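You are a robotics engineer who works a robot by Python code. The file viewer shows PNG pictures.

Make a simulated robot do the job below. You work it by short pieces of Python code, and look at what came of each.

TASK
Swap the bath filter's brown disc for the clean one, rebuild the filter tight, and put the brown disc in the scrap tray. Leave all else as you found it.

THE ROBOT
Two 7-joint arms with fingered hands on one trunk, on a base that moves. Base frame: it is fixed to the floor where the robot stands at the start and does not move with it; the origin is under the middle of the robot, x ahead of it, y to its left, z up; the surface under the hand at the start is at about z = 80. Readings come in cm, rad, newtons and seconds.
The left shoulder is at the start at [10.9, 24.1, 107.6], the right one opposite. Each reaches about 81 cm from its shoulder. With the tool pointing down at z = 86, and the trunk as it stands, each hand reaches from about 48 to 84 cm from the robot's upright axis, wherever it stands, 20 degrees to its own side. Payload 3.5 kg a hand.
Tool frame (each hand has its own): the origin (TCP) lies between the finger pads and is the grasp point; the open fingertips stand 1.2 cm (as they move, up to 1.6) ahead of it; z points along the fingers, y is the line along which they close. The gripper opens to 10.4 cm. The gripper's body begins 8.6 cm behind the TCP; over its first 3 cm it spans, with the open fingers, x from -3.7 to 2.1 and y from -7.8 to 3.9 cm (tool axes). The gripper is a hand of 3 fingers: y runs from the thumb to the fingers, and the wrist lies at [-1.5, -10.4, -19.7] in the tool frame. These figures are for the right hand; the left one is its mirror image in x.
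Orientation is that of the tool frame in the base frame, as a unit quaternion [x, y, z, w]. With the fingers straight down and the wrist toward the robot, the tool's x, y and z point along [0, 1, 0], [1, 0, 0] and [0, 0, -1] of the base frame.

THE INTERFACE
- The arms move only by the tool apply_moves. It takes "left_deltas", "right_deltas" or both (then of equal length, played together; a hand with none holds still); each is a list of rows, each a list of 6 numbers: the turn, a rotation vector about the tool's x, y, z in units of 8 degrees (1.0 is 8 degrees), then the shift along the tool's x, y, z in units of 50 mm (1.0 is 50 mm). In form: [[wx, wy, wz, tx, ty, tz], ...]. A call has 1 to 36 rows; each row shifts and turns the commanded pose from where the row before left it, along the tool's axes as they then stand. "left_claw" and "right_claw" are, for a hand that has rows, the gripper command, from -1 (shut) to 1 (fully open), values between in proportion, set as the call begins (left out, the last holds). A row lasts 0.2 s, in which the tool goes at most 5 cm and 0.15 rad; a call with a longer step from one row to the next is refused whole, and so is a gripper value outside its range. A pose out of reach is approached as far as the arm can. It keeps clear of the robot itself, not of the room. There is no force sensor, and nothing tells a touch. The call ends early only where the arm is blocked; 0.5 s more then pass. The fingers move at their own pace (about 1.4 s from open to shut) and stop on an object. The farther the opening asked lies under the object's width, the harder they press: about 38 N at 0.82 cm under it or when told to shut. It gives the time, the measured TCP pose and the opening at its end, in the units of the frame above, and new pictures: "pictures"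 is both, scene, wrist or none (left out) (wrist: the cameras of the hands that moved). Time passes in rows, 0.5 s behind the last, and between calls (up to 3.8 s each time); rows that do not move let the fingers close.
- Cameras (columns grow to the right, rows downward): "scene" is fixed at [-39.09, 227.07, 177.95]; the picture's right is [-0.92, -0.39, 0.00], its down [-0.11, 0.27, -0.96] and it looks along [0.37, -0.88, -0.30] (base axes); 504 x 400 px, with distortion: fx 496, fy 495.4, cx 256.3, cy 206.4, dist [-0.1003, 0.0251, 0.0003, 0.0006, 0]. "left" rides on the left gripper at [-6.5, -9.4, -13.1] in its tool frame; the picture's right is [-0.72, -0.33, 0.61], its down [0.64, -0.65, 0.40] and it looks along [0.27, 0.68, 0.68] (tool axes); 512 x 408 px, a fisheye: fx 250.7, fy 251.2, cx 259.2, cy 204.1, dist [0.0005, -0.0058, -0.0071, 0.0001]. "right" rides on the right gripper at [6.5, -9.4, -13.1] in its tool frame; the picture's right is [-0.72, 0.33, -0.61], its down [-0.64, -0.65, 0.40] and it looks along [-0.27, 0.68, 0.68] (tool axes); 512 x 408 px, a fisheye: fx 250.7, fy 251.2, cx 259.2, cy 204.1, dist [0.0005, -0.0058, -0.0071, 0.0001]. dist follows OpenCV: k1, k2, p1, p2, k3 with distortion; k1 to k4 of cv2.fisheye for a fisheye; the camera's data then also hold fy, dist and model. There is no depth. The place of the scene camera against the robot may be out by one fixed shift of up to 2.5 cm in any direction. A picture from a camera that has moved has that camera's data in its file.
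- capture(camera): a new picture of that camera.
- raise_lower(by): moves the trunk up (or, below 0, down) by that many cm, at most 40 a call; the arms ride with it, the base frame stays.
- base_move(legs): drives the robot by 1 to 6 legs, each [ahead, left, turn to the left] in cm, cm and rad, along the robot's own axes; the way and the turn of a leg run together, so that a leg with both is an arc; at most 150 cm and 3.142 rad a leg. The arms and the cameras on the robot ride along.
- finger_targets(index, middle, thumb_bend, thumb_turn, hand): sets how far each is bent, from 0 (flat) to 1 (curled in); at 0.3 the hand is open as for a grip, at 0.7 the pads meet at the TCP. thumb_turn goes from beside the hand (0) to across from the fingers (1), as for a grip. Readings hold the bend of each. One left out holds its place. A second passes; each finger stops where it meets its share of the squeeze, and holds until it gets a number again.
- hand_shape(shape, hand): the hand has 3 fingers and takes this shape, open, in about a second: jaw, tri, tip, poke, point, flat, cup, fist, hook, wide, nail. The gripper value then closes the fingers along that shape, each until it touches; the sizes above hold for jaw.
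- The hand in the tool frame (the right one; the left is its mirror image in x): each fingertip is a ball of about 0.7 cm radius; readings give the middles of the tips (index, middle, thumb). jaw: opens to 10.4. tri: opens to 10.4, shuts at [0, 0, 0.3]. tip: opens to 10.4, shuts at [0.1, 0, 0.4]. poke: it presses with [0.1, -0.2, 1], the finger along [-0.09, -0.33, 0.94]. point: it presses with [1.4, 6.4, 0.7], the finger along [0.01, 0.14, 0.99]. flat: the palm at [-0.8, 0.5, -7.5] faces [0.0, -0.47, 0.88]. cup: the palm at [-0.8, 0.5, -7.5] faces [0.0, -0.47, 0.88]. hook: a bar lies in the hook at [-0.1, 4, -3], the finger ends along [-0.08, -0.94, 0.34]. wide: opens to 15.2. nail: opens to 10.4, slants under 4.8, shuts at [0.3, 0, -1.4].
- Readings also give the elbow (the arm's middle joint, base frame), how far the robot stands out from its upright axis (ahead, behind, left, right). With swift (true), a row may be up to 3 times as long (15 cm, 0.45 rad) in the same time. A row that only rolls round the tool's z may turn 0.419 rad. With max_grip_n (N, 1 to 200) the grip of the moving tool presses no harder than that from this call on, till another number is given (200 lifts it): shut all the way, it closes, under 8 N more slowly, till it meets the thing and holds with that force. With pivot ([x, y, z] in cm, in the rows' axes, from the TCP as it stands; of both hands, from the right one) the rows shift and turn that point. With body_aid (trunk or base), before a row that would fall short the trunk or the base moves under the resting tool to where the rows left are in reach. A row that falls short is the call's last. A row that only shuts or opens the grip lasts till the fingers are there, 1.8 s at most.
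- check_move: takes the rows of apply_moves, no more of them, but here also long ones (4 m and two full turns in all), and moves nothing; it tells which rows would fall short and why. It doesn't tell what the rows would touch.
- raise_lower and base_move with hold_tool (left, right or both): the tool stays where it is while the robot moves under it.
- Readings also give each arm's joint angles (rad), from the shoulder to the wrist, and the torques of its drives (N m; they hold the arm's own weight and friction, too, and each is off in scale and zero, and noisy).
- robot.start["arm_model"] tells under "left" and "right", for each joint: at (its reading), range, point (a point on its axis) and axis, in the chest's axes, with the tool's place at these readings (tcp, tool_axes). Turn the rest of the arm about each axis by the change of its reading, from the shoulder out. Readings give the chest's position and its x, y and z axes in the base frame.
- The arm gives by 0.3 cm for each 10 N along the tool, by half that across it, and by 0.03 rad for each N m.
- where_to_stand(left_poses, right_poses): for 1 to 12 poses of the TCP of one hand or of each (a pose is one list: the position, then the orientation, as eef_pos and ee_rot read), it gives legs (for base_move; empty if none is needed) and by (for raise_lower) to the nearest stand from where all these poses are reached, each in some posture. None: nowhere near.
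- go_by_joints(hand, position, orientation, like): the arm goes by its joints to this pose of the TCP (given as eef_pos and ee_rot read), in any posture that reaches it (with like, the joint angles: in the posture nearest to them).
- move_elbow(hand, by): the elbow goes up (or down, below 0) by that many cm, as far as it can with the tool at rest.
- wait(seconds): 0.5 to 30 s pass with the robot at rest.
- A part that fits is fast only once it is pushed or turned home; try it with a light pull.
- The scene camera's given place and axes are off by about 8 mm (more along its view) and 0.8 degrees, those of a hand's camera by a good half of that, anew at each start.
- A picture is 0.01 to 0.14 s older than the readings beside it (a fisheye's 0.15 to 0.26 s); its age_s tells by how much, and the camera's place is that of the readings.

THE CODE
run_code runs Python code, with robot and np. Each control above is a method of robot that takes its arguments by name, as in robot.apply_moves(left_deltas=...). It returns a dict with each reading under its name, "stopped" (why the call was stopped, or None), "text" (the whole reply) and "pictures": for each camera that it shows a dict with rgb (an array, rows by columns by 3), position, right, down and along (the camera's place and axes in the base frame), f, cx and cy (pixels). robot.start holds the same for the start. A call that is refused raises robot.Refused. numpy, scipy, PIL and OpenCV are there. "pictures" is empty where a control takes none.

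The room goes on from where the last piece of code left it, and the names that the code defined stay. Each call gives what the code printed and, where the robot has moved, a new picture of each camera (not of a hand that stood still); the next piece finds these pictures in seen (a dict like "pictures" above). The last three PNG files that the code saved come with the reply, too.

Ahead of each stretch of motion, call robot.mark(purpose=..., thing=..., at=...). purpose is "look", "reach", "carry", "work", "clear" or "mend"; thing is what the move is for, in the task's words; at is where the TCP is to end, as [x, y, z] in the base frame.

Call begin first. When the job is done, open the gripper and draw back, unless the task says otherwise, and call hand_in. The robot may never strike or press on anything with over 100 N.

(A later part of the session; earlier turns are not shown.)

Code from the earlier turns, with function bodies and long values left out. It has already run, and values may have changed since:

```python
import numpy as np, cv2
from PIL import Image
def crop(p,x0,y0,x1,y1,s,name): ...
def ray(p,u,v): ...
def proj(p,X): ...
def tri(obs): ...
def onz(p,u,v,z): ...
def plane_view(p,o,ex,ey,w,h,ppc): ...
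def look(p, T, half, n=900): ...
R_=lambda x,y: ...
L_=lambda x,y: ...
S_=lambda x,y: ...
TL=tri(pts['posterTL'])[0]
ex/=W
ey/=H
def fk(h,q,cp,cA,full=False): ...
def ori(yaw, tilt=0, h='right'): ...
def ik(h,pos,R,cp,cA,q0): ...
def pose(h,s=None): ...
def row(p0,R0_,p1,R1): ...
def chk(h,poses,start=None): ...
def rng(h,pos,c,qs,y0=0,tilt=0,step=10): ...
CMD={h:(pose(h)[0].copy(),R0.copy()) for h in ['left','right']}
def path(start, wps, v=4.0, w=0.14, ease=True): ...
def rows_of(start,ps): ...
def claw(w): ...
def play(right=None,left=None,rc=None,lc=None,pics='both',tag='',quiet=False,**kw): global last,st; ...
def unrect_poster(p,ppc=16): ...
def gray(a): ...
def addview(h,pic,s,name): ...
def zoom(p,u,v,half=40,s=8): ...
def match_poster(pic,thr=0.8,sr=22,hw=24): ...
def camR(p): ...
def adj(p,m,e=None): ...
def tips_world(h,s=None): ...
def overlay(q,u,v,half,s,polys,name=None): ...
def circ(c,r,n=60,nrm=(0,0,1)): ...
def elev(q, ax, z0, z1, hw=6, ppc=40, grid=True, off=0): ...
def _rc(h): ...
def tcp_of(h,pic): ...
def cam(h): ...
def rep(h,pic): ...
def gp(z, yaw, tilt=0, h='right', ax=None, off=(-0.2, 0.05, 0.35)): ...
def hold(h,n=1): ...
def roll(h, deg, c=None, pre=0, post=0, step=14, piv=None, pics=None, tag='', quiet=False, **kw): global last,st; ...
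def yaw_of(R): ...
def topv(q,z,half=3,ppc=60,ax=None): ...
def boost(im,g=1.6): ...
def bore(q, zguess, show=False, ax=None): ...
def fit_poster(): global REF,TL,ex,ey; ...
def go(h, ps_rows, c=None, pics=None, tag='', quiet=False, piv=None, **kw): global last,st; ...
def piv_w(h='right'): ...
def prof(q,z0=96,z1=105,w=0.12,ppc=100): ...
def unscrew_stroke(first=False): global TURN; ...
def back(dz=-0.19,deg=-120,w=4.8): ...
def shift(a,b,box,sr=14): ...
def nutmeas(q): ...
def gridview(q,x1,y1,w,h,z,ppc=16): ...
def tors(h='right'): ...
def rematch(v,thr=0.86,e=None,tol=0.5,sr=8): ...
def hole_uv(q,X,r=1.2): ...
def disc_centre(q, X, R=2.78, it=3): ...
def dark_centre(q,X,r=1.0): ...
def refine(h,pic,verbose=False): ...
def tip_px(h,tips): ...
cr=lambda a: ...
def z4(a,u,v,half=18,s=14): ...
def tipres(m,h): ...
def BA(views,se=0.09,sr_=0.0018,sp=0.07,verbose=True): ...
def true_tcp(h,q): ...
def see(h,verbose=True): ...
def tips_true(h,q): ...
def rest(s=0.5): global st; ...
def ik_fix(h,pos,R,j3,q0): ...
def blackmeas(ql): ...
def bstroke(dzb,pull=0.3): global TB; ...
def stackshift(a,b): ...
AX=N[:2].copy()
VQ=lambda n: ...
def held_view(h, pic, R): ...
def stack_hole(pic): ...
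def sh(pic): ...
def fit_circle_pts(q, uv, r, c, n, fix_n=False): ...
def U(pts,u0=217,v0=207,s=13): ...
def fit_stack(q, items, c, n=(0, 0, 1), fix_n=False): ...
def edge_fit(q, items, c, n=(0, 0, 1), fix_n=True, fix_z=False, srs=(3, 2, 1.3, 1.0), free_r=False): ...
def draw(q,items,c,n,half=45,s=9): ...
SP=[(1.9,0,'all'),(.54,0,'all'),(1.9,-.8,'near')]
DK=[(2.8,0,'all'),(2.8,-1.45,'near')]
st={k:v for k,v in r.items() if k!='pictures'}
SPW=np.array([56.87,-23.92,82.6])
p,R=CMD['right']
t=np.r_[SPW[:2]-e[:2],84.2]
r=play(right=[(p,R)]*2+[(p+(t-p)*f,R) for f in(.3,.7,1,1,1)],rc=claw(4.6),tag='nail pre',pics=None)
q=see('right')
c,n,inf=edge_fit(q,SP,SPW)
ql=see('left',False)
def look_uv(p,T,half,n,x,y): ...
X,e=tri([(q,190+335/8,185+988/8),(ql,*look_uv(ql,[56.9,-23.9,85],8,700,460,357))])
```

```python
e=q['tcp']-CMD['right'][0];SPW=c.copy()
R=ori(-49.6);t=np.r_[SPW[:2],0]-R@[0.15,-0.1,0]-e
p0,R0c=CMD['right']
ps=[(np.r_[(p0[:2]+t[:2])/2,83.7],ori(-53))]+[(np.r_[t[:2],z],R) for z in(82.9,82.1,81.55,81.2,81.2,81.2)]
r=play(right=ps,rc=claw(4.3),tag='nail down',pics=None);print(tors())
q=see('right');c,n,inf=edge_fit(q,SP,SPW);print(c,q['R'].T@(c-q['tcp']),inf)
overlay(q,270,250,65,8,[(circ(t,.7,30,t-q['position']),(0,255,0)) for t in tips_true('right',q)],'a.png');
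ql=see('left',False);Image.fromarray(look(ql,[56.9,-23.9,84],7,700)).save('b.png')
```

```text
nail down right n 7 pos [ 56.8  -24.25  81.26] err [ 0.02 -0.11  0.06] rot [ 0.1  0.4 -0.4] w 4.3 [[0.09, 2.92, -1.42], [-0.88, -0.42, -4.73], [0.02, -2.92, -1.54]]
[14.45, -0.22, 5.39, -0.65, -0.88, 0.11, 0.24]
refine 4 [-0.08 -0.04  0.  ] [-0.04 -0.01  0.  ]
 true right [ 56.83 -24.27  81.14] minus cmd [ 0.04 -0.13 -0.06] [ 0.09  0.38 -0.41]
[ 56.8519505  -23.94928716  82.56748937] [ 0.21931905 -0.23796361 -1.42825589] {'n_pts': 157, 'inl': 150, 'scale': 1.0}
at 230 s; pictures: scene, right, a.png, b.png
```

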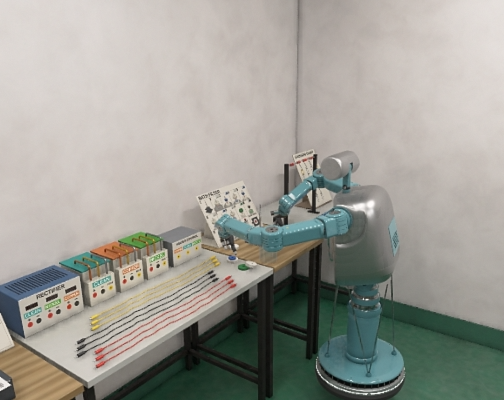

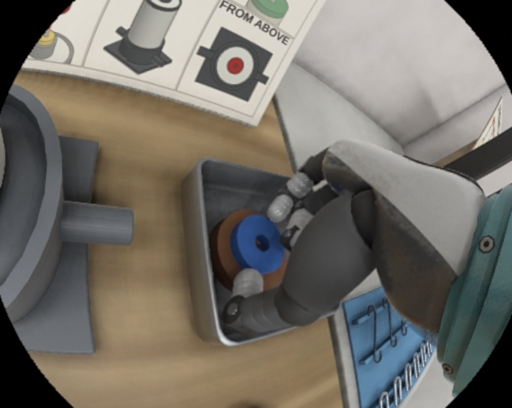

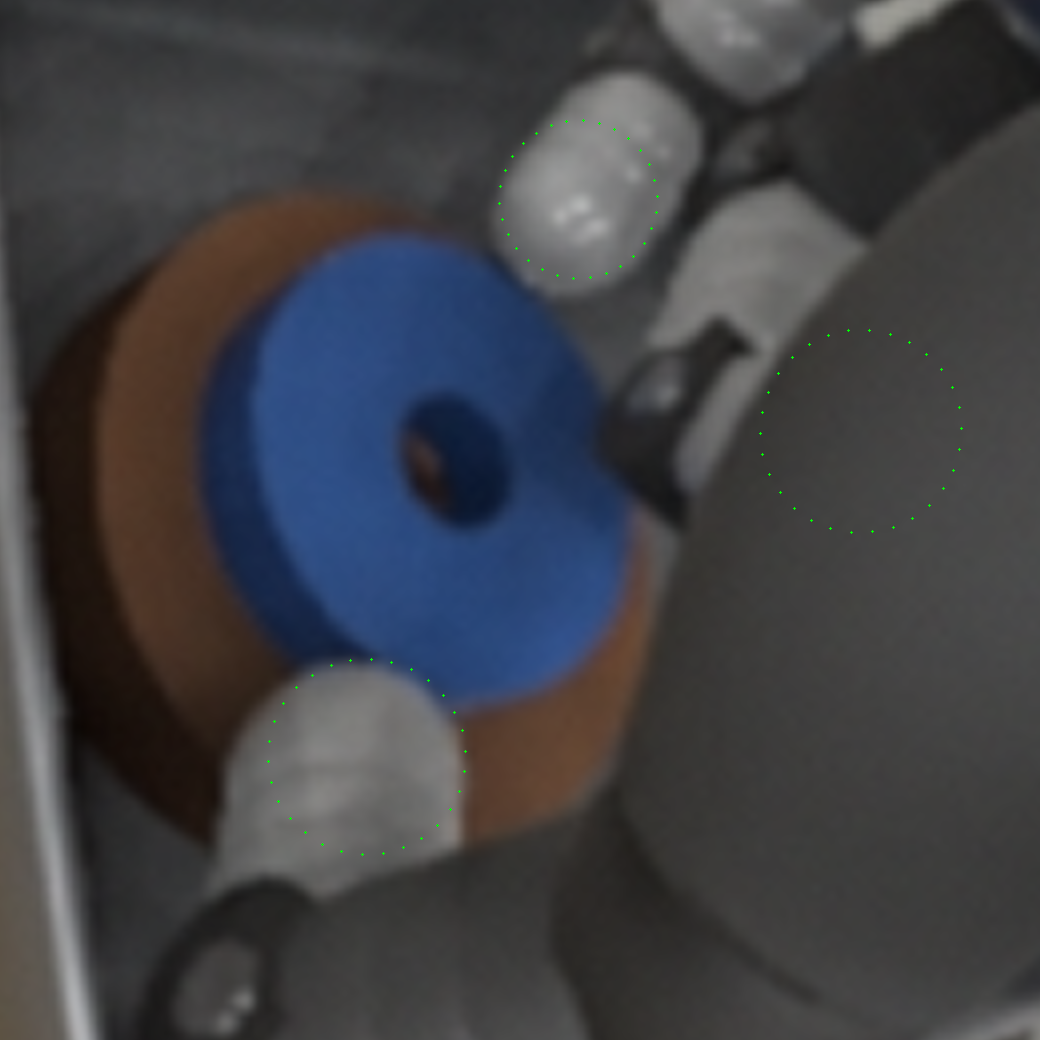

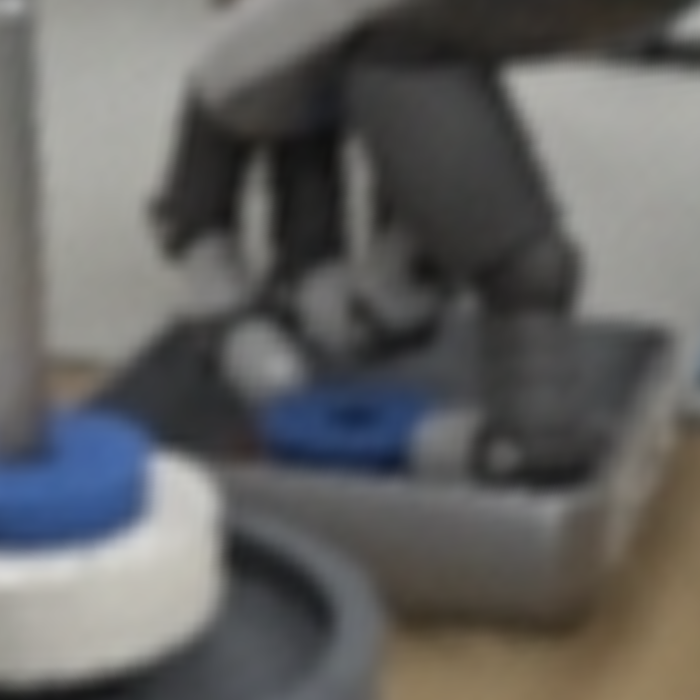

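```python
p,R=CMD['right'];p=p+R@[0.1,0,0.1]
r=play(right=[(p,R)]*2,tag='adj',pics=None)
r=play(right=[(p,R)],rc=-1,tag='pinch',pics=None,max_grip_n=6);print(tors())
robot.mark(purpose='carry',thing='blue spacer: onto the clean disc',at=[70.2,7.1,80.8])
r=play(right=[(p+[0,0,d],R) for d in(0.5,1.3,2.1,2.9,3.7,3.7,3.7)],tag='lift',pics='both');print(tors())
q=see('right');c,n,inf=edge_fit(q,SP,q['tcp']+q['R']@[0.15,-0.05,-1.5],srs=(4,3,2,1.3,1),fix_n=False);ct=q['R'].T@(c-q['tcp']);print(c,ct,q['R'].T@n,inf)
Image.fromarray(draw(q,SP,c,n,55,8)).save('a.png')
ql=see('left',False);Image.fromarray(look(ql,[56.9,-23.9,85],7,700)).save('b.png')
```

```text
adj right n 2 pos [ 56.79 -24.18  81.09] err [-0.07 -0.1  -0.01] rot [-0.   0.4 -0.3] w 4.32 [[0.09, 2.92, -1.42], [-0.88, -0.42, -4.73], [0.08, -2.98, -1.51]]
pinch right n 1 pos [ 56.81 -24.21  81.09] err [-0.05 -0.13 -0.01] rot [ 0.   0.3 -0.4] w 3.61 [[0.18, 2.4, -1.41], [-0.88, -0.42, -4.73], [0.11, -2.62, -1.48]]
[13.25, -0.78, 4.77, -0.57, -0.33, -0.04, 0.19]
lift right n 7 pos [ 56.72 -23.99  84.76] err [-0.14  0.09 -0.04] rot [ 0.1  0.3 -0.4] w 3.15 [[0.19, 2.35, -1.41], [-0.96, -0.31, -5.97], [0.21, -2.55, -1.56]]
[14.69, -0.18, 5.6, -1.11, -0.8, 0.12, 0.18]
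refine 6 [ 0.03 -0.13 -0.04] [-0.06 -0.05 -0.06]
 true right [ 56.82 -24.04  84.71] minus cmd [-0.04  0.04 -0.09] [ 0.05  0.27 -0.42]
[ 56.88015355 -23.7841338   86.1292367 ] [ 0.20036834 -0.16256712 -1.418093  ] [ 0.01812849  0.00125346 -0.99983488] {'n_pts': 145, 'inl': 133, 'scale': 1.0}
at 233 s; pictures: scene, right, a.png, b.png
```

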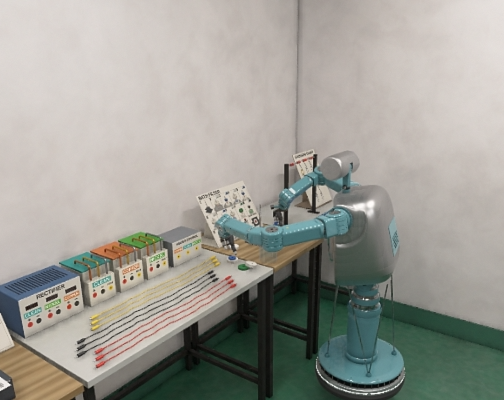

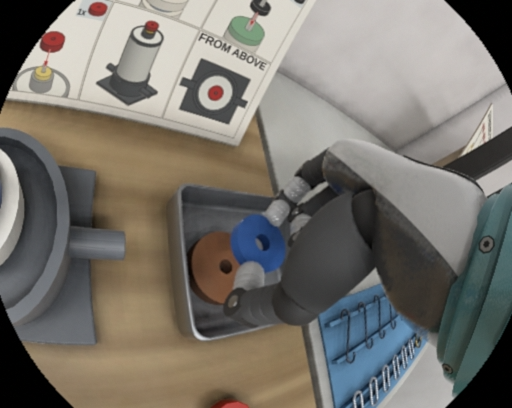

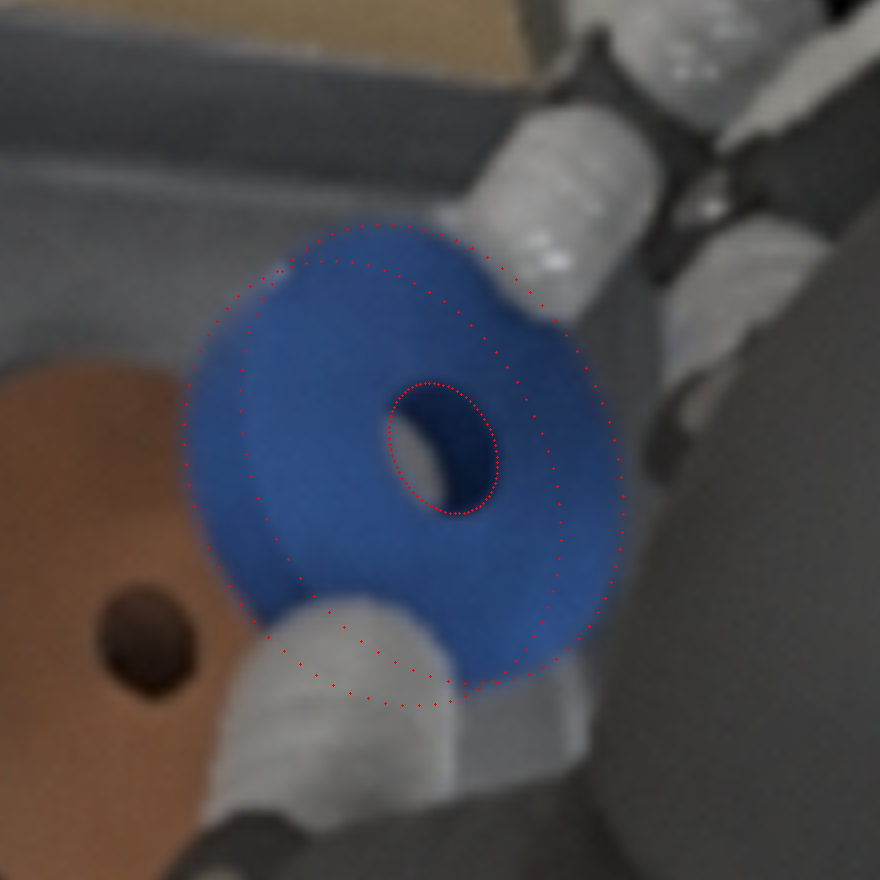

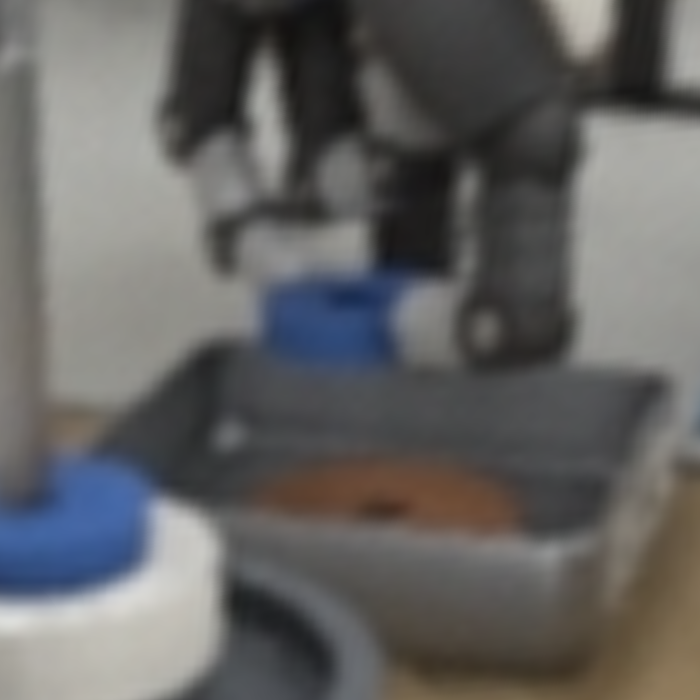

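```python
offS=ct.copy();CL=np.array([70.19,7.11])
def sp_pose(z,yaw,ax): R=ori(yaw);return np.r_[ax,z]-R@offS,R
w=[sp_pose(91,-45,(55,-22)),sp_pose(94,-30,(50.5,-11)),sp_pose(94,-15,(53,0)),sp_pose(90,-8,(66,6.3)),sp_pose(86,-8,CL),sp_pose(83.3,-8,CL)]
t=chk('right',w+[sp_pose(82,-8,CL)],CMD['right'])['text'].split('\n')[0];print(t);assert t.startswith('every')
ps=path(CMD['right'],w,v=3.5)
r=play(right=ps+ps[-1:]*2,tag='spacer over');print(tors(),st['right_joint angles'])
q=see('right');ql=see('left',False)
c,n,inf=edge_fit(q,SP,q['tcp']+q['R']@offS,fix_n=False);ct=q['R'].T@(c-q['tcp']);print(c,ct,n,inf)
cd,nd,inf=edge_fit(q,DK,np.r_[CL,81.38],fix_z=True);print(cd,inf)
c2,n2,inf=edge_fit(ql,SP,c,fix_z=True);print('from left',c2,inf);print(edge_fit(ql,DK,cd,fix_z=True))
Image.fromarray(np.hstack([draw(q,DK,cd,nd,55,7),look(ql,np.r_[CL,83],6,770)])).save('a.png')
```

```text
every row is in reach
spacer over right n 19 pos [70.28  6.84 81.94] err [-0.04 -0.05  0.06] rot [ 0.1  0.1 -0.4] w 3.15 [[0.19, 2.35, -1.41], [-0.96, -0.31, -5.97], [0.21, -2.55, -1.56]]
[17.3, 0.3, 1.62, -0.39, -0.74, -0.4, 0.25] [1.738, -0.351, -1.663, 0.442, -2.119, 1.121, -2.04]
refine 8 [ 0.18  0.01 -0.03] [0.09 0.14 0.2 ]
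 true right [70.31  6.86 81.93] minus cmd [-0.02 -0.03  0.05] [ 0.11  0.18 -0.12]
[70.23725974  7.07424093 83.30833319] [ 0.20276475 -0.10464688 -1.3800213 ] [-7.10146565e-04  1.74503920e-02  9.99847478e-01] {'n_pts': 143, 'inl': 135, 'scale': 1.0}
[70.14308119  7.12649371 81.38      ] {'n_pts': 67, 'inl': 63, 'scale': 1.0}
from left [70.21619825  7.06140805 83.30833319] {'n_pts': 147, 'inl': 86, 'scale': 1.0}
(array([70.11330939,  7.21176599, 81.38      ]), array([0., 0., 1.]), {'n_pts': 68, 'inl': 35, 'scale': 1.0})
at 237 s; pictures: scene, right, a.png
```

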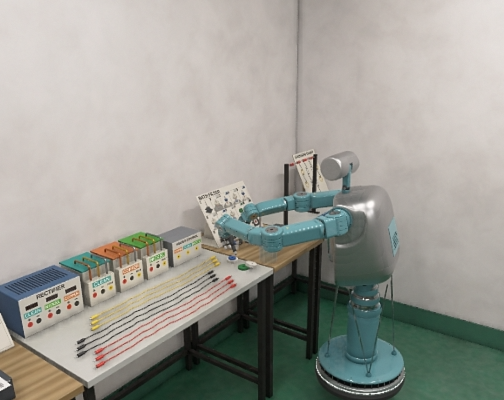

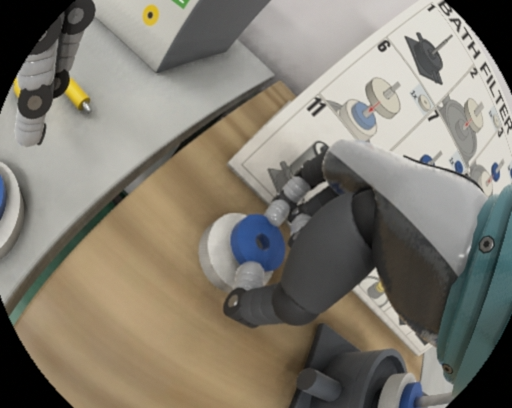

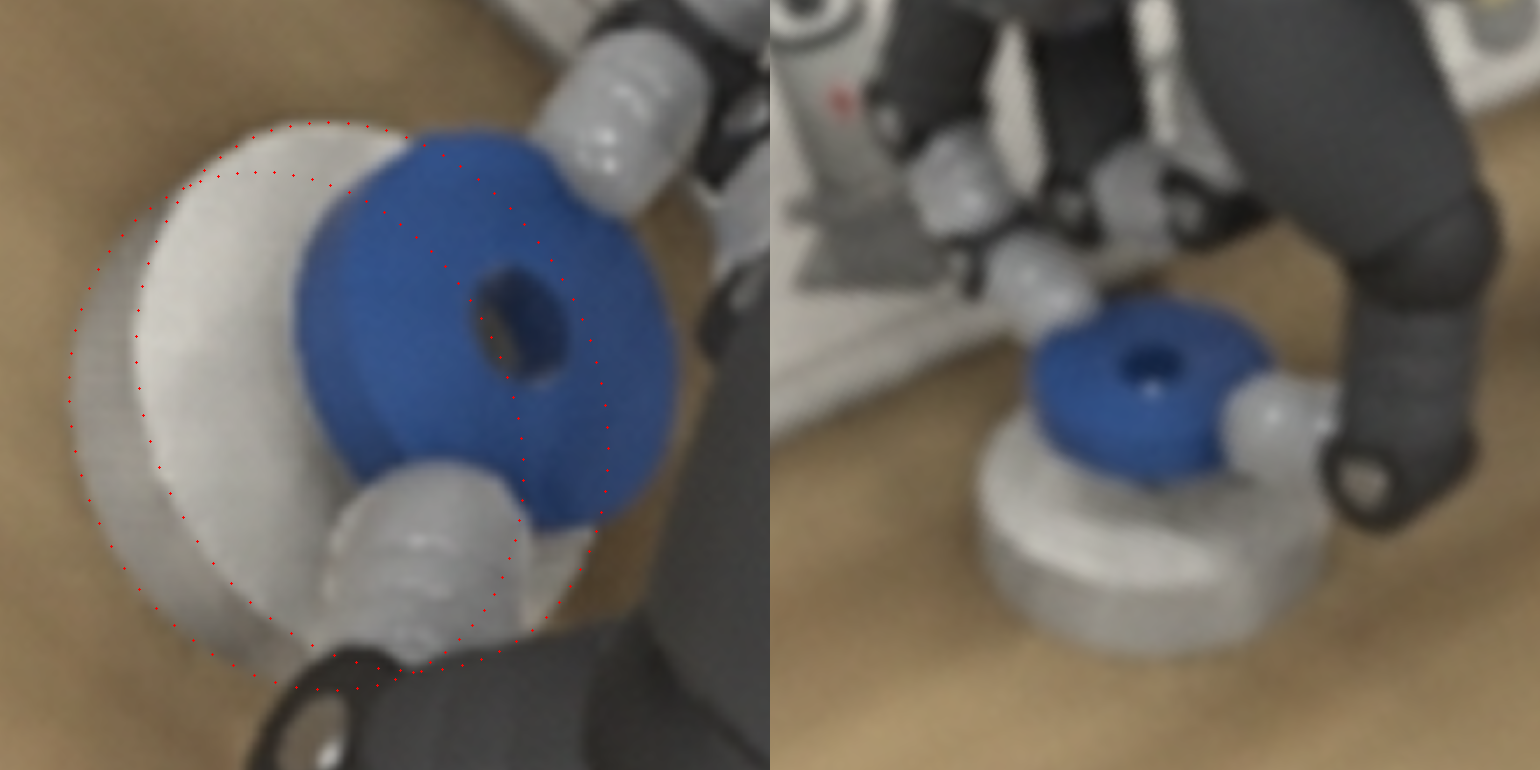

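```python
p,R=CMD['right'];p=p+[-0.07,0.05,0]
r=play(right=[(p-[0,0,d],R) for d in(0.5,0.95,1.22,1.22,1.22)],tag='spacer down',pics=None);print(tors())
q=see('right');ql=see('left',False)
c,n,inf=edge_fit(q,SP,q['tcp']+q['R']@offS,fix_n=False);print(c,q['R'].T@(c-q['tcp']),n,inf)
c,n,inf=edge_fit(q,SP,np.r_[c[:2],82.18],fix_z=True);print(c,inf)
cd,nd,inf=edge_fit(q,DK,np.r_[CL,81.38],fix_z=True);print(cd,inf)
print('from left',edge_fit(ql,SP,c,fix_z=True),edge_fit(ql,DK,cd,fix_z=True))
Image.fromarray(np.hstack([draw(q,DK,cd,nd,55,7),look(ql,np.r_[CL,82],6,770)])).save('a.png')
```

```text
spacer down right n 5 pos [70.12  6.94 80.64] err [-0.13  0.   -0.02] rot [ 0.1 -0.1 -0.4] w 3.15 [[0.19, 2.35, -1.41], [-0.96, -0.31, -5.97], [0.21, -2.55, -1.56]]
[16.43, -0.32, 1.5, -0.51, -0.33, -0.15, 0.14]
refine 8 [ 0.14 -0.11 -0.01] [0.06 0.05 0.13]
 true right [70.31  6.88 80.68] minus cmd [ 0.06 -0.06  0.02] [ 0.07  0.03 -0.11]
[70.24722184  7.13349814 82.05422068] [ 0.24390622 -0.10244134 -1.37303932] [0.00251339 0.02300282 0.99973224] {'n_pts': 138, 'inl': 131, 'scale': 1.0}
[70.15497515  7.19955512 82.18      ] {'n_pts': 136, 'inl': 127, 'scale': 1.0}
[70.14148378  7.09735619 81.38      ] {'n_pts': 74, 'inl': 69, 'scale': 1.0}
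from left (array([70.15158584,  7.23228086, 82.18      ]), array([0., 0., 1.]), {'n_pts': 136, 'inl': 56, 'scale': 1.0}) (array([70.18237209,  7.12242864, 81.38      ]), array([0., 0., 1.]), {'n_pts': 90, 'inl': 52, 'scale': 1.0})
at 238 s; pictures: scene, right, a.png
```

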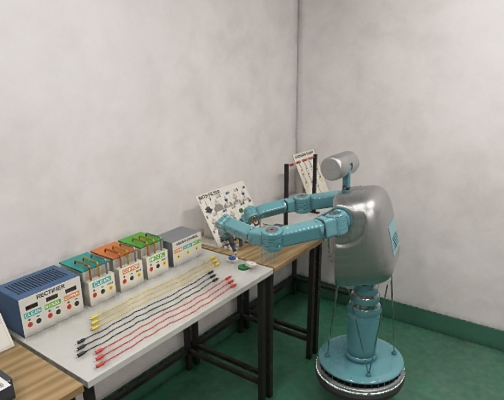

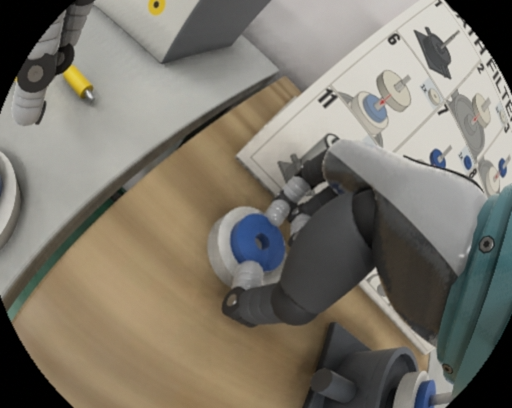

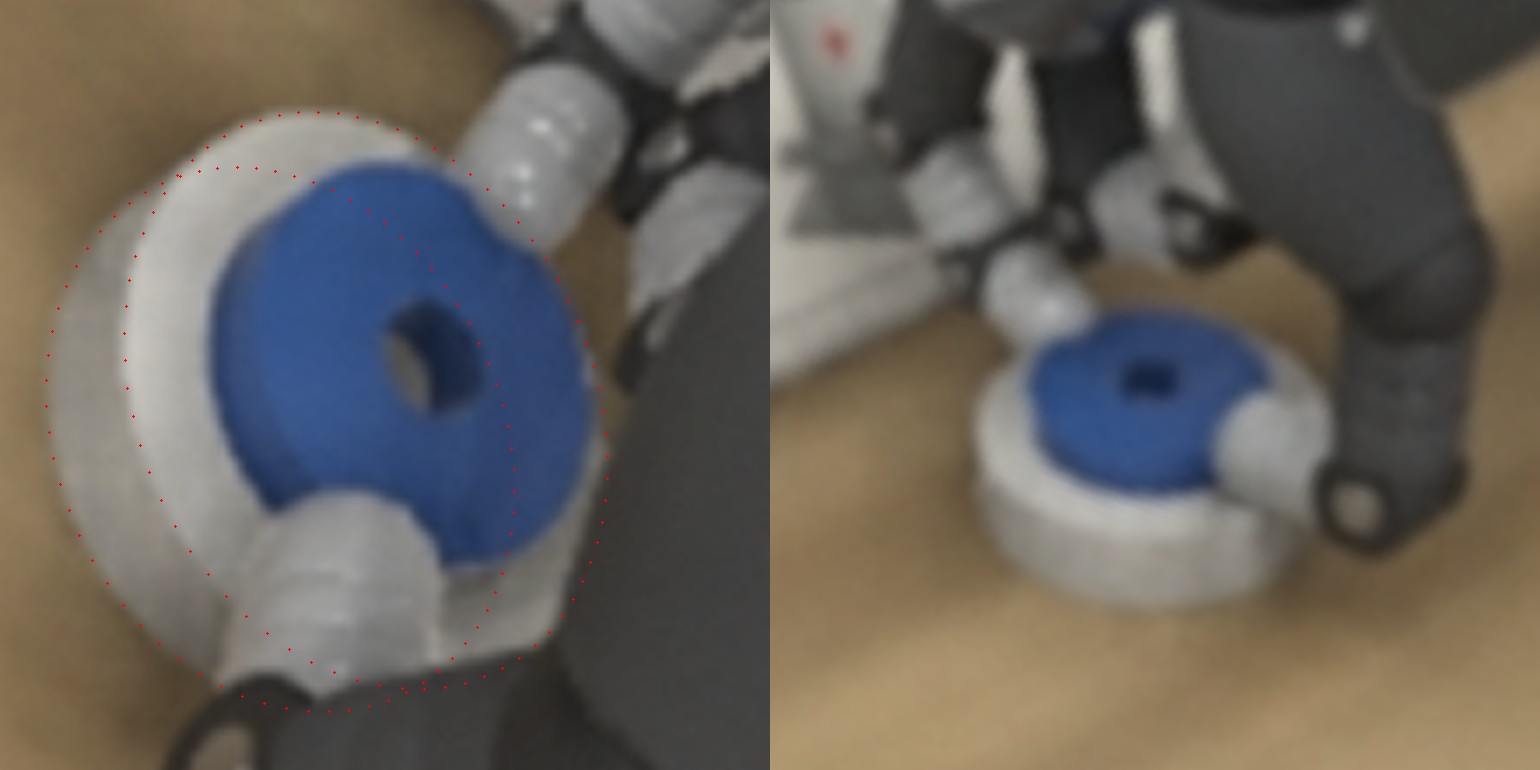

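```python
nP=np.cross(ex,ey);nP*=np.sign(nP[0]);print([round(float((TL-np.r_[CL,z])@nP/np.hypot(*nP[:2])),2) for z in(80,81.2,83,87)])
robot.mark(purpose='reach',thing='clean disc, with the spacer on it',at=gp(81.0,-25,19,ax=CL)[0].round(1).tolist())
p,R=CMD['right']
g=gp(81.05,-25,19,ax=CL,off=(-0.12,0.03,0.36));pre=(g[0]-6.5*g[1][:,2]-1.0*g[1][:,1],g[1])
t=chk('right',[(p+[0,0,2.5],R),pre,g,(g[0]+[-2,0,22.5],g[1]),gp(104,-25,19),gp(88.7,-25,19)],CMD['right'])['text'].split('\n')[0];print(t);assert t.startswith('every')
r=play(right=hold('right',3)+path(CMD['right'],[(p+[0,0,2.5],R),pre],v=1.8,w=.13),rc=claw(4.6),tag='up',pics=None)
r=robot.hand_shape(shape='jaw',hand='right');st={k:v for k,v in r.items() if k!='pictures'}
q=see('right');ql=see('left',False)
cd,nd,inf=edge_fit(q,DK,np.r_[CL,81.38],fix_z=True);print(cd,inf)
c,n,inf=edge_fit(q,SP,np.r_[CL,82.18],fix_z=True);print(c,inf)
print('from left',edge_fit(ql,SP,c,fix_z=True),edge_fit(ql,DK,cd,fix_z=True))
Image.fromarray(np.hstack([draw(q,DK,cd,nd,45,8),look(ql,np.r_[CL,82],6,720)])).save('a.png')
```

```text
[5.63, 6.32, 7.36, 9.67]
every row is in reach
up right n 9 pos [68.22  5.65 87.5 ] err [-0.14  0.03 -0.08] rot [ 0.2  0.  -0.1] w 4.77 [[0.14, 3.1, -1.34], [-0.94, -0.37, -4.73], [0.11, -3.16, -1.45]]
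refine 21 [ 0.15 -0.09 -0.03] [ 0.02 -0.1   0.05]
 true right [68.4   5.54 87.55] minus cmd [ 0.04 -0.08 -0.03] [ 0.16 -0.04  0.02]
[69.99606384  7.05095882 81.38      ] {'n_pts': 98, 'inl': 91, 'scale': 1.0}
[69.97706504  7.13781152 82.18      ] {'n_pts': 163, 'inl': 145, 'scale': 1.0}
from left (array([70.01112323,  7.2169592 , 82.18      ]), array([0., 0., 1.]), {'n_pts': 164, 'inl': 71, 'scale': 1.0}) (array([69.96575176,  7.13802657, 81.38      ]), array([0., 0., 1.]), {'n_pts': 92, 'inl': 54, 'scale': 1.0})
at 243 s; pictures: scene, right, a.png
```

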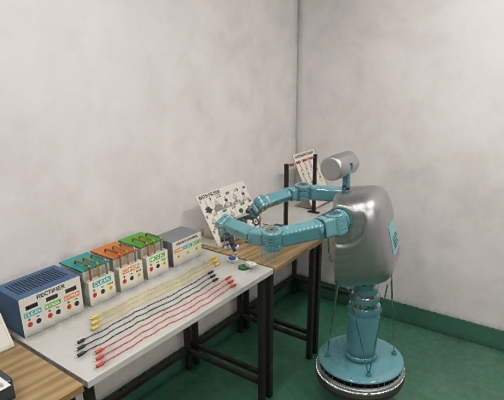

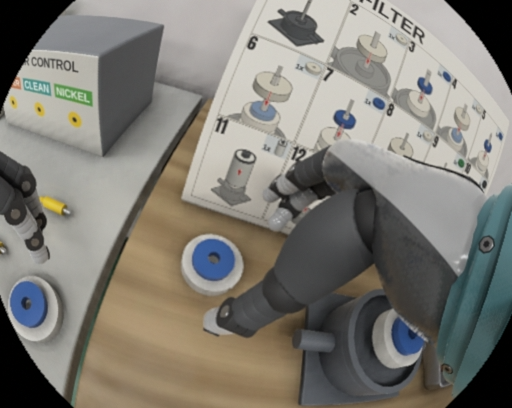

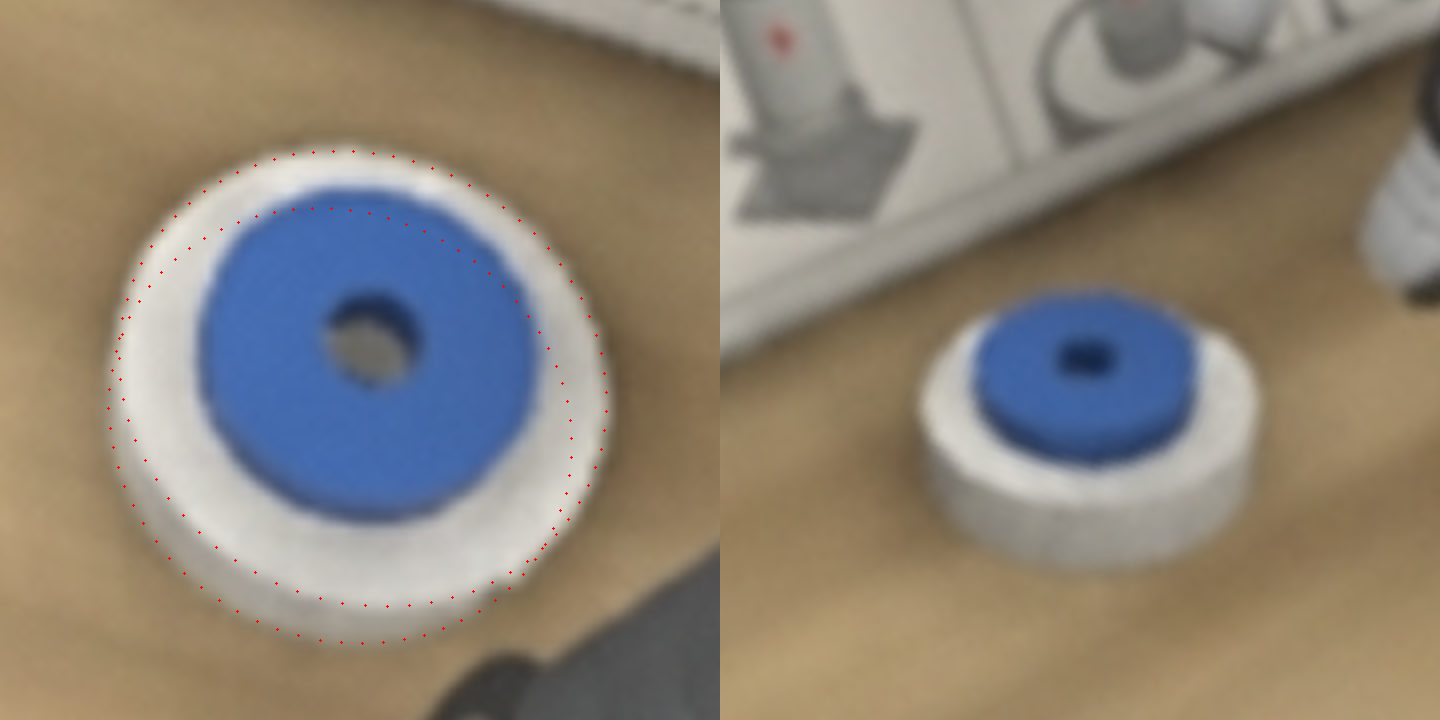

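```python
CL2=np.array([70.0,7.08]);e=np.array([0.03,-0.07,-0.03])
g=gp(81.1,-25,17,ax=CL2,off=(-0.15,0.03,0.36));g=(g[0]-e,g[1])
ps=hold('right',1)+path(CMD['right'],[(g[0]-3*g[1][:,2],g[1])],v=1.6,ease=False)+[(g[0]-d*g[1][:,2],g[1]) for d in(1.7,0.7,0.2,0,0,0)]
r=play(right=ps,rc=claw(7.0),tag='clean pre',pics=None);print(tors())
q=see('right');ql=see('left',False);print(tips_true('right',q).round(2))
cd,nd,inf=edge_fit(q,DK,np.r_[CL2,81.38],fix_z=True);print(cd,q['R'].T@(cd-[0,0,.28]-q['tcp']),inf)
Image.fromarray(np.hstack([draw(q,DK,cd,nd,60,6),look(ql,np.r_[CL,82],6,720)])).save('a.png')
```

```text
clean pre right n 10 pos [69.93  7.19 81.54] err [-0.03 -0.01  0.02] rot [ 0.2  0.1 -0. ] w 7.05 [[0.56, 4.12, 0.41], [-1.13, 4.21, 0.4], [-0.03, -4.27, 0.27]]
[17.54, -0.52, 3.7, -0.22, -0.61, -0.3, 0.24]
refine 17 [ 0.21 -0.03 -0.08] [ 0.19 -0.09  0.05]
 true right [70.13  7.07 81.59] minus cmd [ 0.17 -0.12  0.07] [ 0.1  -0.03  0.02]
[[74.14  5.93 81.36]
 [73.54  4.42 80.87]
 [66.28  8.92 81.32]]
[70.00285774  7.05460474 81.38      ] [-0.21358755 -0.10953918  0.4452366 ] {'n_pts': 65, 'inl': 62, 'scale': 1.0}
at 246 s; pictures: scene, right, a.png
```

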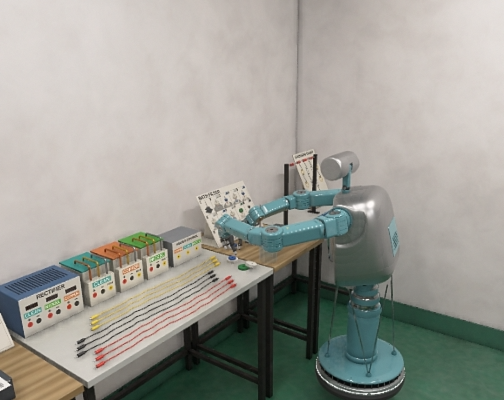

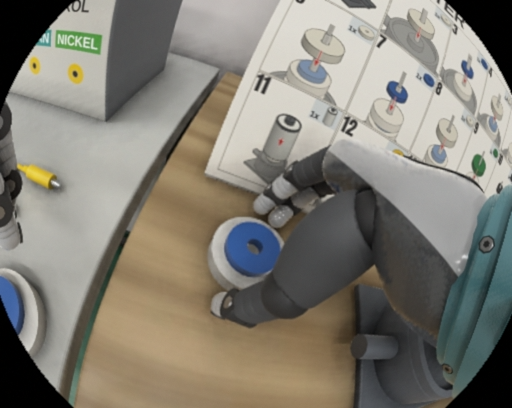

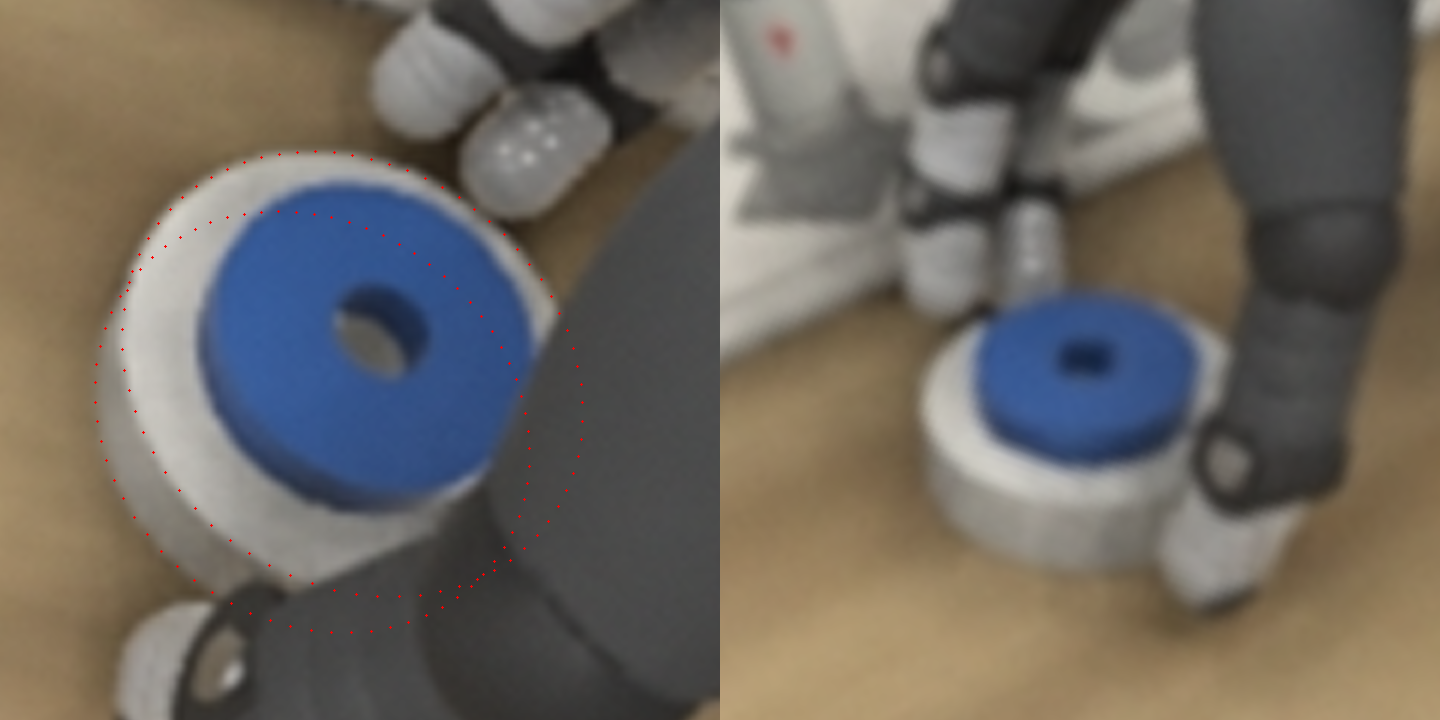

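```python
p,R=CMD['right'];p=p+R@[-0.04,-0.12,0]-[0,0,0.13]
r=play(right=[(p,R)]*6,rc=-1,tag='grip clean',pics=None,max_grip_n=10);print(tors())
robot.mark(purpose='carry',thing='clean disc with its spacer: onto the rod',at=gp(88.9,-25,17)[0].round(1).tolist())
r=play(right=[(p+[0,0,d],R) for d in(0.5,1.3,2.3,3,3,3)],tag='lift',pics='both');print(tors())
q=see('right');ql=see('left',False)
def held(q,items,off,srs=(4,3,2,1.3,1),fix_n=False,n0=(0,0,1)):
    c,n,inf=edge_fit(q,items,q['tcp']+q['R']@np.array(off),n0,srs=srs,fix_n=fix_n);ct=q['R'].T@(c-q['tcp']);print(' held',c.round(2),'tool',ct.round(2),'n',n.round(3),inf);return c,n,ct
c,n,ct=held(q,SP,[0.15,0,-0.7]);cd,nd,ctd=held(q,DK,[-0.1,0,0.1],n0=n,fix_n=True)
Image.fromarray(np.hstack([draw(q,DK,cd,nd,60,6),look(ql,np.r_[CL,84.5],6,720)])).save('a.png')
```

```text
grip clean right n 6 pos [69.92  7.18 81.59] err [ 0.09 -0.03  0.21] rot [ 0.  -0.2 -0. ] w 4.88 [[0.61, 3.23, 0.43], [-1.11, 3.32, 0.43], [-0.02, -3.14, 0.26]]
[15.69, -0.62, 3.37, -0.14, -0.01, -0.17, 0.16]
lift right n 6 pos [69.87  7.01 84.28] err [ 0.04 -0.2  -0.1 ] rot [ 0.2  0.1 -0. ] w 4.87 [[0.58, 3.16, 0.43], [-1.13, 3.17, 0.39], [-0.02, -3.14, 0.26]]
[18.1, 0.05, 4.33, -0.76, -0.85, -0.33, 0.14]
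refine 17 [0.11 0.04 0.03] [ 0.06 -0.08  0.13]
 true right [69.94  7.   84.27] minus cmd [ 0.11 -0.22 -0.11] [0.15 0.05 0.04]
 held [69.89  6.93 84.78] tool [ 0.07 -0.02 -0.51] n [-0.013 -0.009  1.   ] {'n_pts': 158, 'inl': 152, 'scale': 1.0}
 held [69.9   6.9  84.02] tool [-0.18  0.    0.21] n [-0.013 -0.009  1.   ] {'n_pts': 53, 'inl': 49, 'scale': 1.0}
at 249 s; pictures: scene, right, a.png
```

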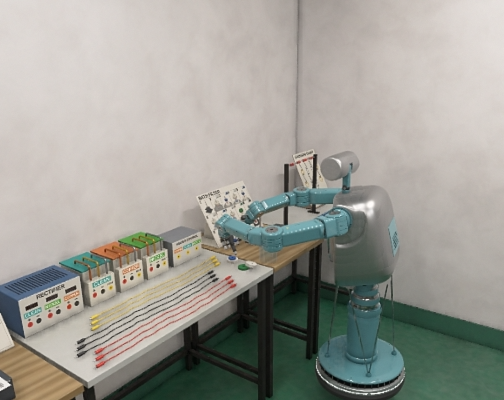

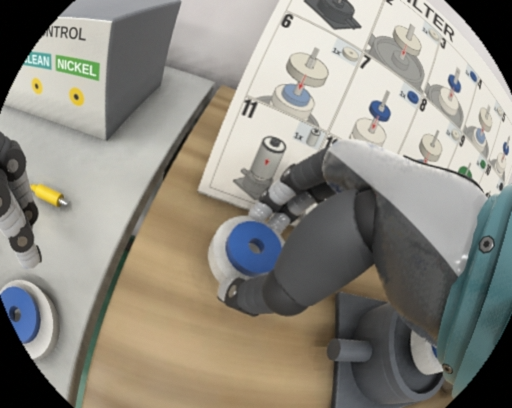

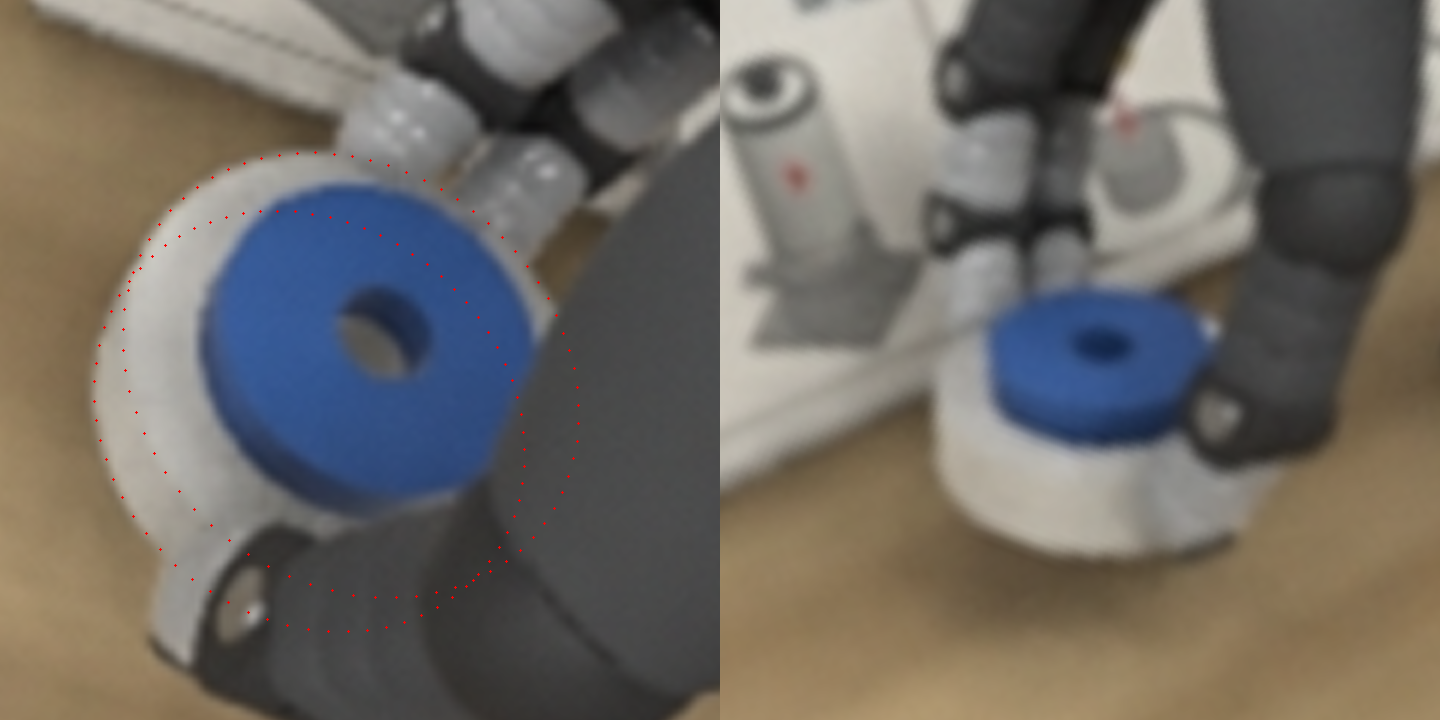

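```python
offC=np.array([-0.17,-0.01,0.23])
def dpose(z,ax=None,yaw=-25,lean=17): return gp(z,yaw,lean,ax=ax,off=offC)
w=[dpose(92,(69,6)),dpose(101,(67.5,3.5)),dpose(104.5,(64.5,-2)),dpose(104.2),dpose(103.6)]
ps=path(CMD['right'],w,v=3.2)
r=play(right=ps+ps[-1:]*2,tag='clean over');print(tors())
q=see('right')
c,n,ct=held(q,SP,ct);cd,nd,ctd=held(q,DK,ctd,n0=n,fix_n=True);print(AX)
print(edge_fit(q,SP[:1],np.r_[AX,87.78],fix_z=True))
Image.fromarray(np.hstack([elev(q,AX,76,110,6,28),cv2.resize(zoom(q,235,280,75,6),(952,952))])).save('a.png')
```

```text
clean over right n 14 pos [ 60.74  -7.85 103.88] err [-0.18  0.01  0.01] rot [0.2 0.2 0. ] w 4.87 [[0.58, 3.16, 0.43], [-1.13, 3.17, 0.39], [-0.02, -3.14, 0.26]]
[15.66, 1.37, 5.89, -1.09, -0.9, -0.28, 0.17]
refine 30 [-0.08  0.01 -0.04] [-0.02 -0.21  0.03]
 true right [ 60.82  -7.72 103.77] minus cmd [-0.1   0.15 -0.1 ] [ 0.14 -0.07 -0.02]
 held [ 60.75  -7.77 104.36] tool [ 0.1  -0.05 -0.58] n [-0.01 -0.03  1.  ] {'n_pts': 157, 'inl': 153, 'scale': 1.0}
 held [ 60.73  -7.8  103.6 ] tool [-0.17 -0.05  0.13] n [-0.01 -0.03  1.  ] {'n_pts': 45, 'inl': 43, 'scale': 1.0}
[60.87479287 -7.94481353]
(array([60.7745382 , -7.82325015, 87.78      ]), array([0., 0., 1.]), {'n_pts': 68, 'inl': 49, 'scale': 1.0})
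at 252 s; pictures: scene, right, a.png
```

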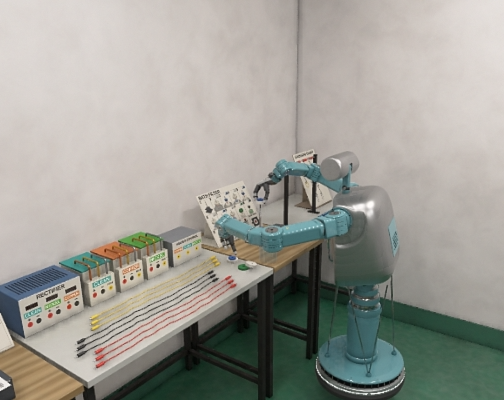

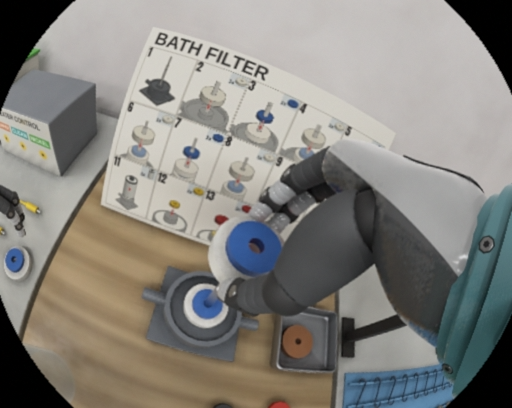

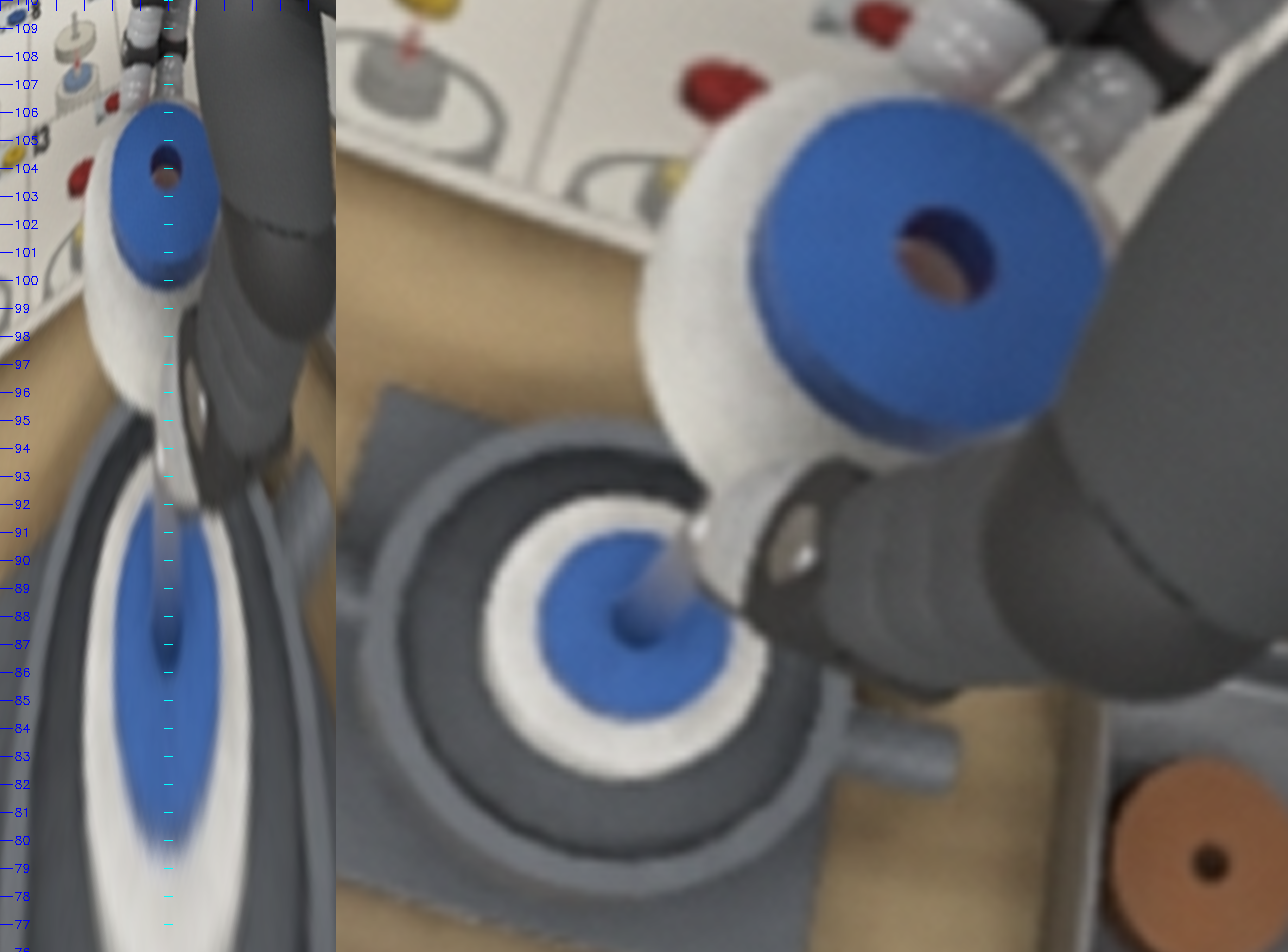

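```python
p,R=CMD['right'];p=p+[0.09,-0.11,0]
r=play(right=[(p-[0,0,d],R) for d in(0.3,0.7,1.1,1.5,1.5,1.5)],tag='thread',pics=None);print(tors())
q=see('right');c,n,ct2=held(q,SP,ct)
if np.linalg.norm(ct2-ct)<0.15 and q['tcp'][2]-CMD['right'][0][2]<0.15:
    r=play(right=[(p-[0,0,d],R) for d in(2.0,2.6,3.2,3.9,4.4,4.4,4.4)],tag='thread',pics='both');print(tors())
    q=see('right');c,n,ct2=held(q,SP[:1],ct)
Image.fromarray(np.hstack([elev(q,AX,92,106,4,60),cv2.resize(zoom(q,250,255,60,7),(840,840))])).save('a.png')
```

```text
thread right n 6 pos [ 61.    -7.96 102.24] err [-0.01  0.01 -0.13] rot [ 0.2  0.1 -0. ] w 4.87 [[0.58, 3.16, 0.43], [-1.13, 3.17, 0.39], [-0.02, -3.14, 0.26]]
[15.37, 0.93, 6.24, -1.21, -0.94, -0.28, 0.18]
refine 32 [ 0.02 -0.01 -0.03] [ 0.09 -0.2   0.12]
 true right [ 61.01  -7.98 102.27] minus cmd [-0.01 -0.01 -0.1 ] [ 0.08 -0.05  0.04]
 held [ 60.94  -8.04 102.84] tool [ 0.09 -0.04 -0.57] n [-0.014 -0.026  1.   ] {'n_pts': 160, 'inl': 155, 'scale': 1.0}
thread right n 7 pos [61.05 -7.96 99.56] err [0.04 0.01 0.09] rot [ 0.2  0.1 -0. ] w 4.87 [[0.58, 3.16, 0.43], [-1.13, 3.17, 0.39], [-0.02, -3.14, 0.26]]
[15.63, 0.93, 6.33, -0.94, -0.88, -0.26, 0.19]
refine 33 [-0.   -0.1  -0.07] [-0.04 -0.15  0.12]
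 true right [61.15 -8.04 99.47] minus cmd [ 0.14 -0.06 -0.  ] [ 0.09 -0.08  0.05]
 held [ 61.08  -8.09 100.03] tool [ 0.09 -0.05 -0.57] n [-0.01  -0.023  1.   ] {'n_pts': 55, 'inl': 55, 'scale': 1.0}
at 255 s; pictures: scene, right, a.png
```

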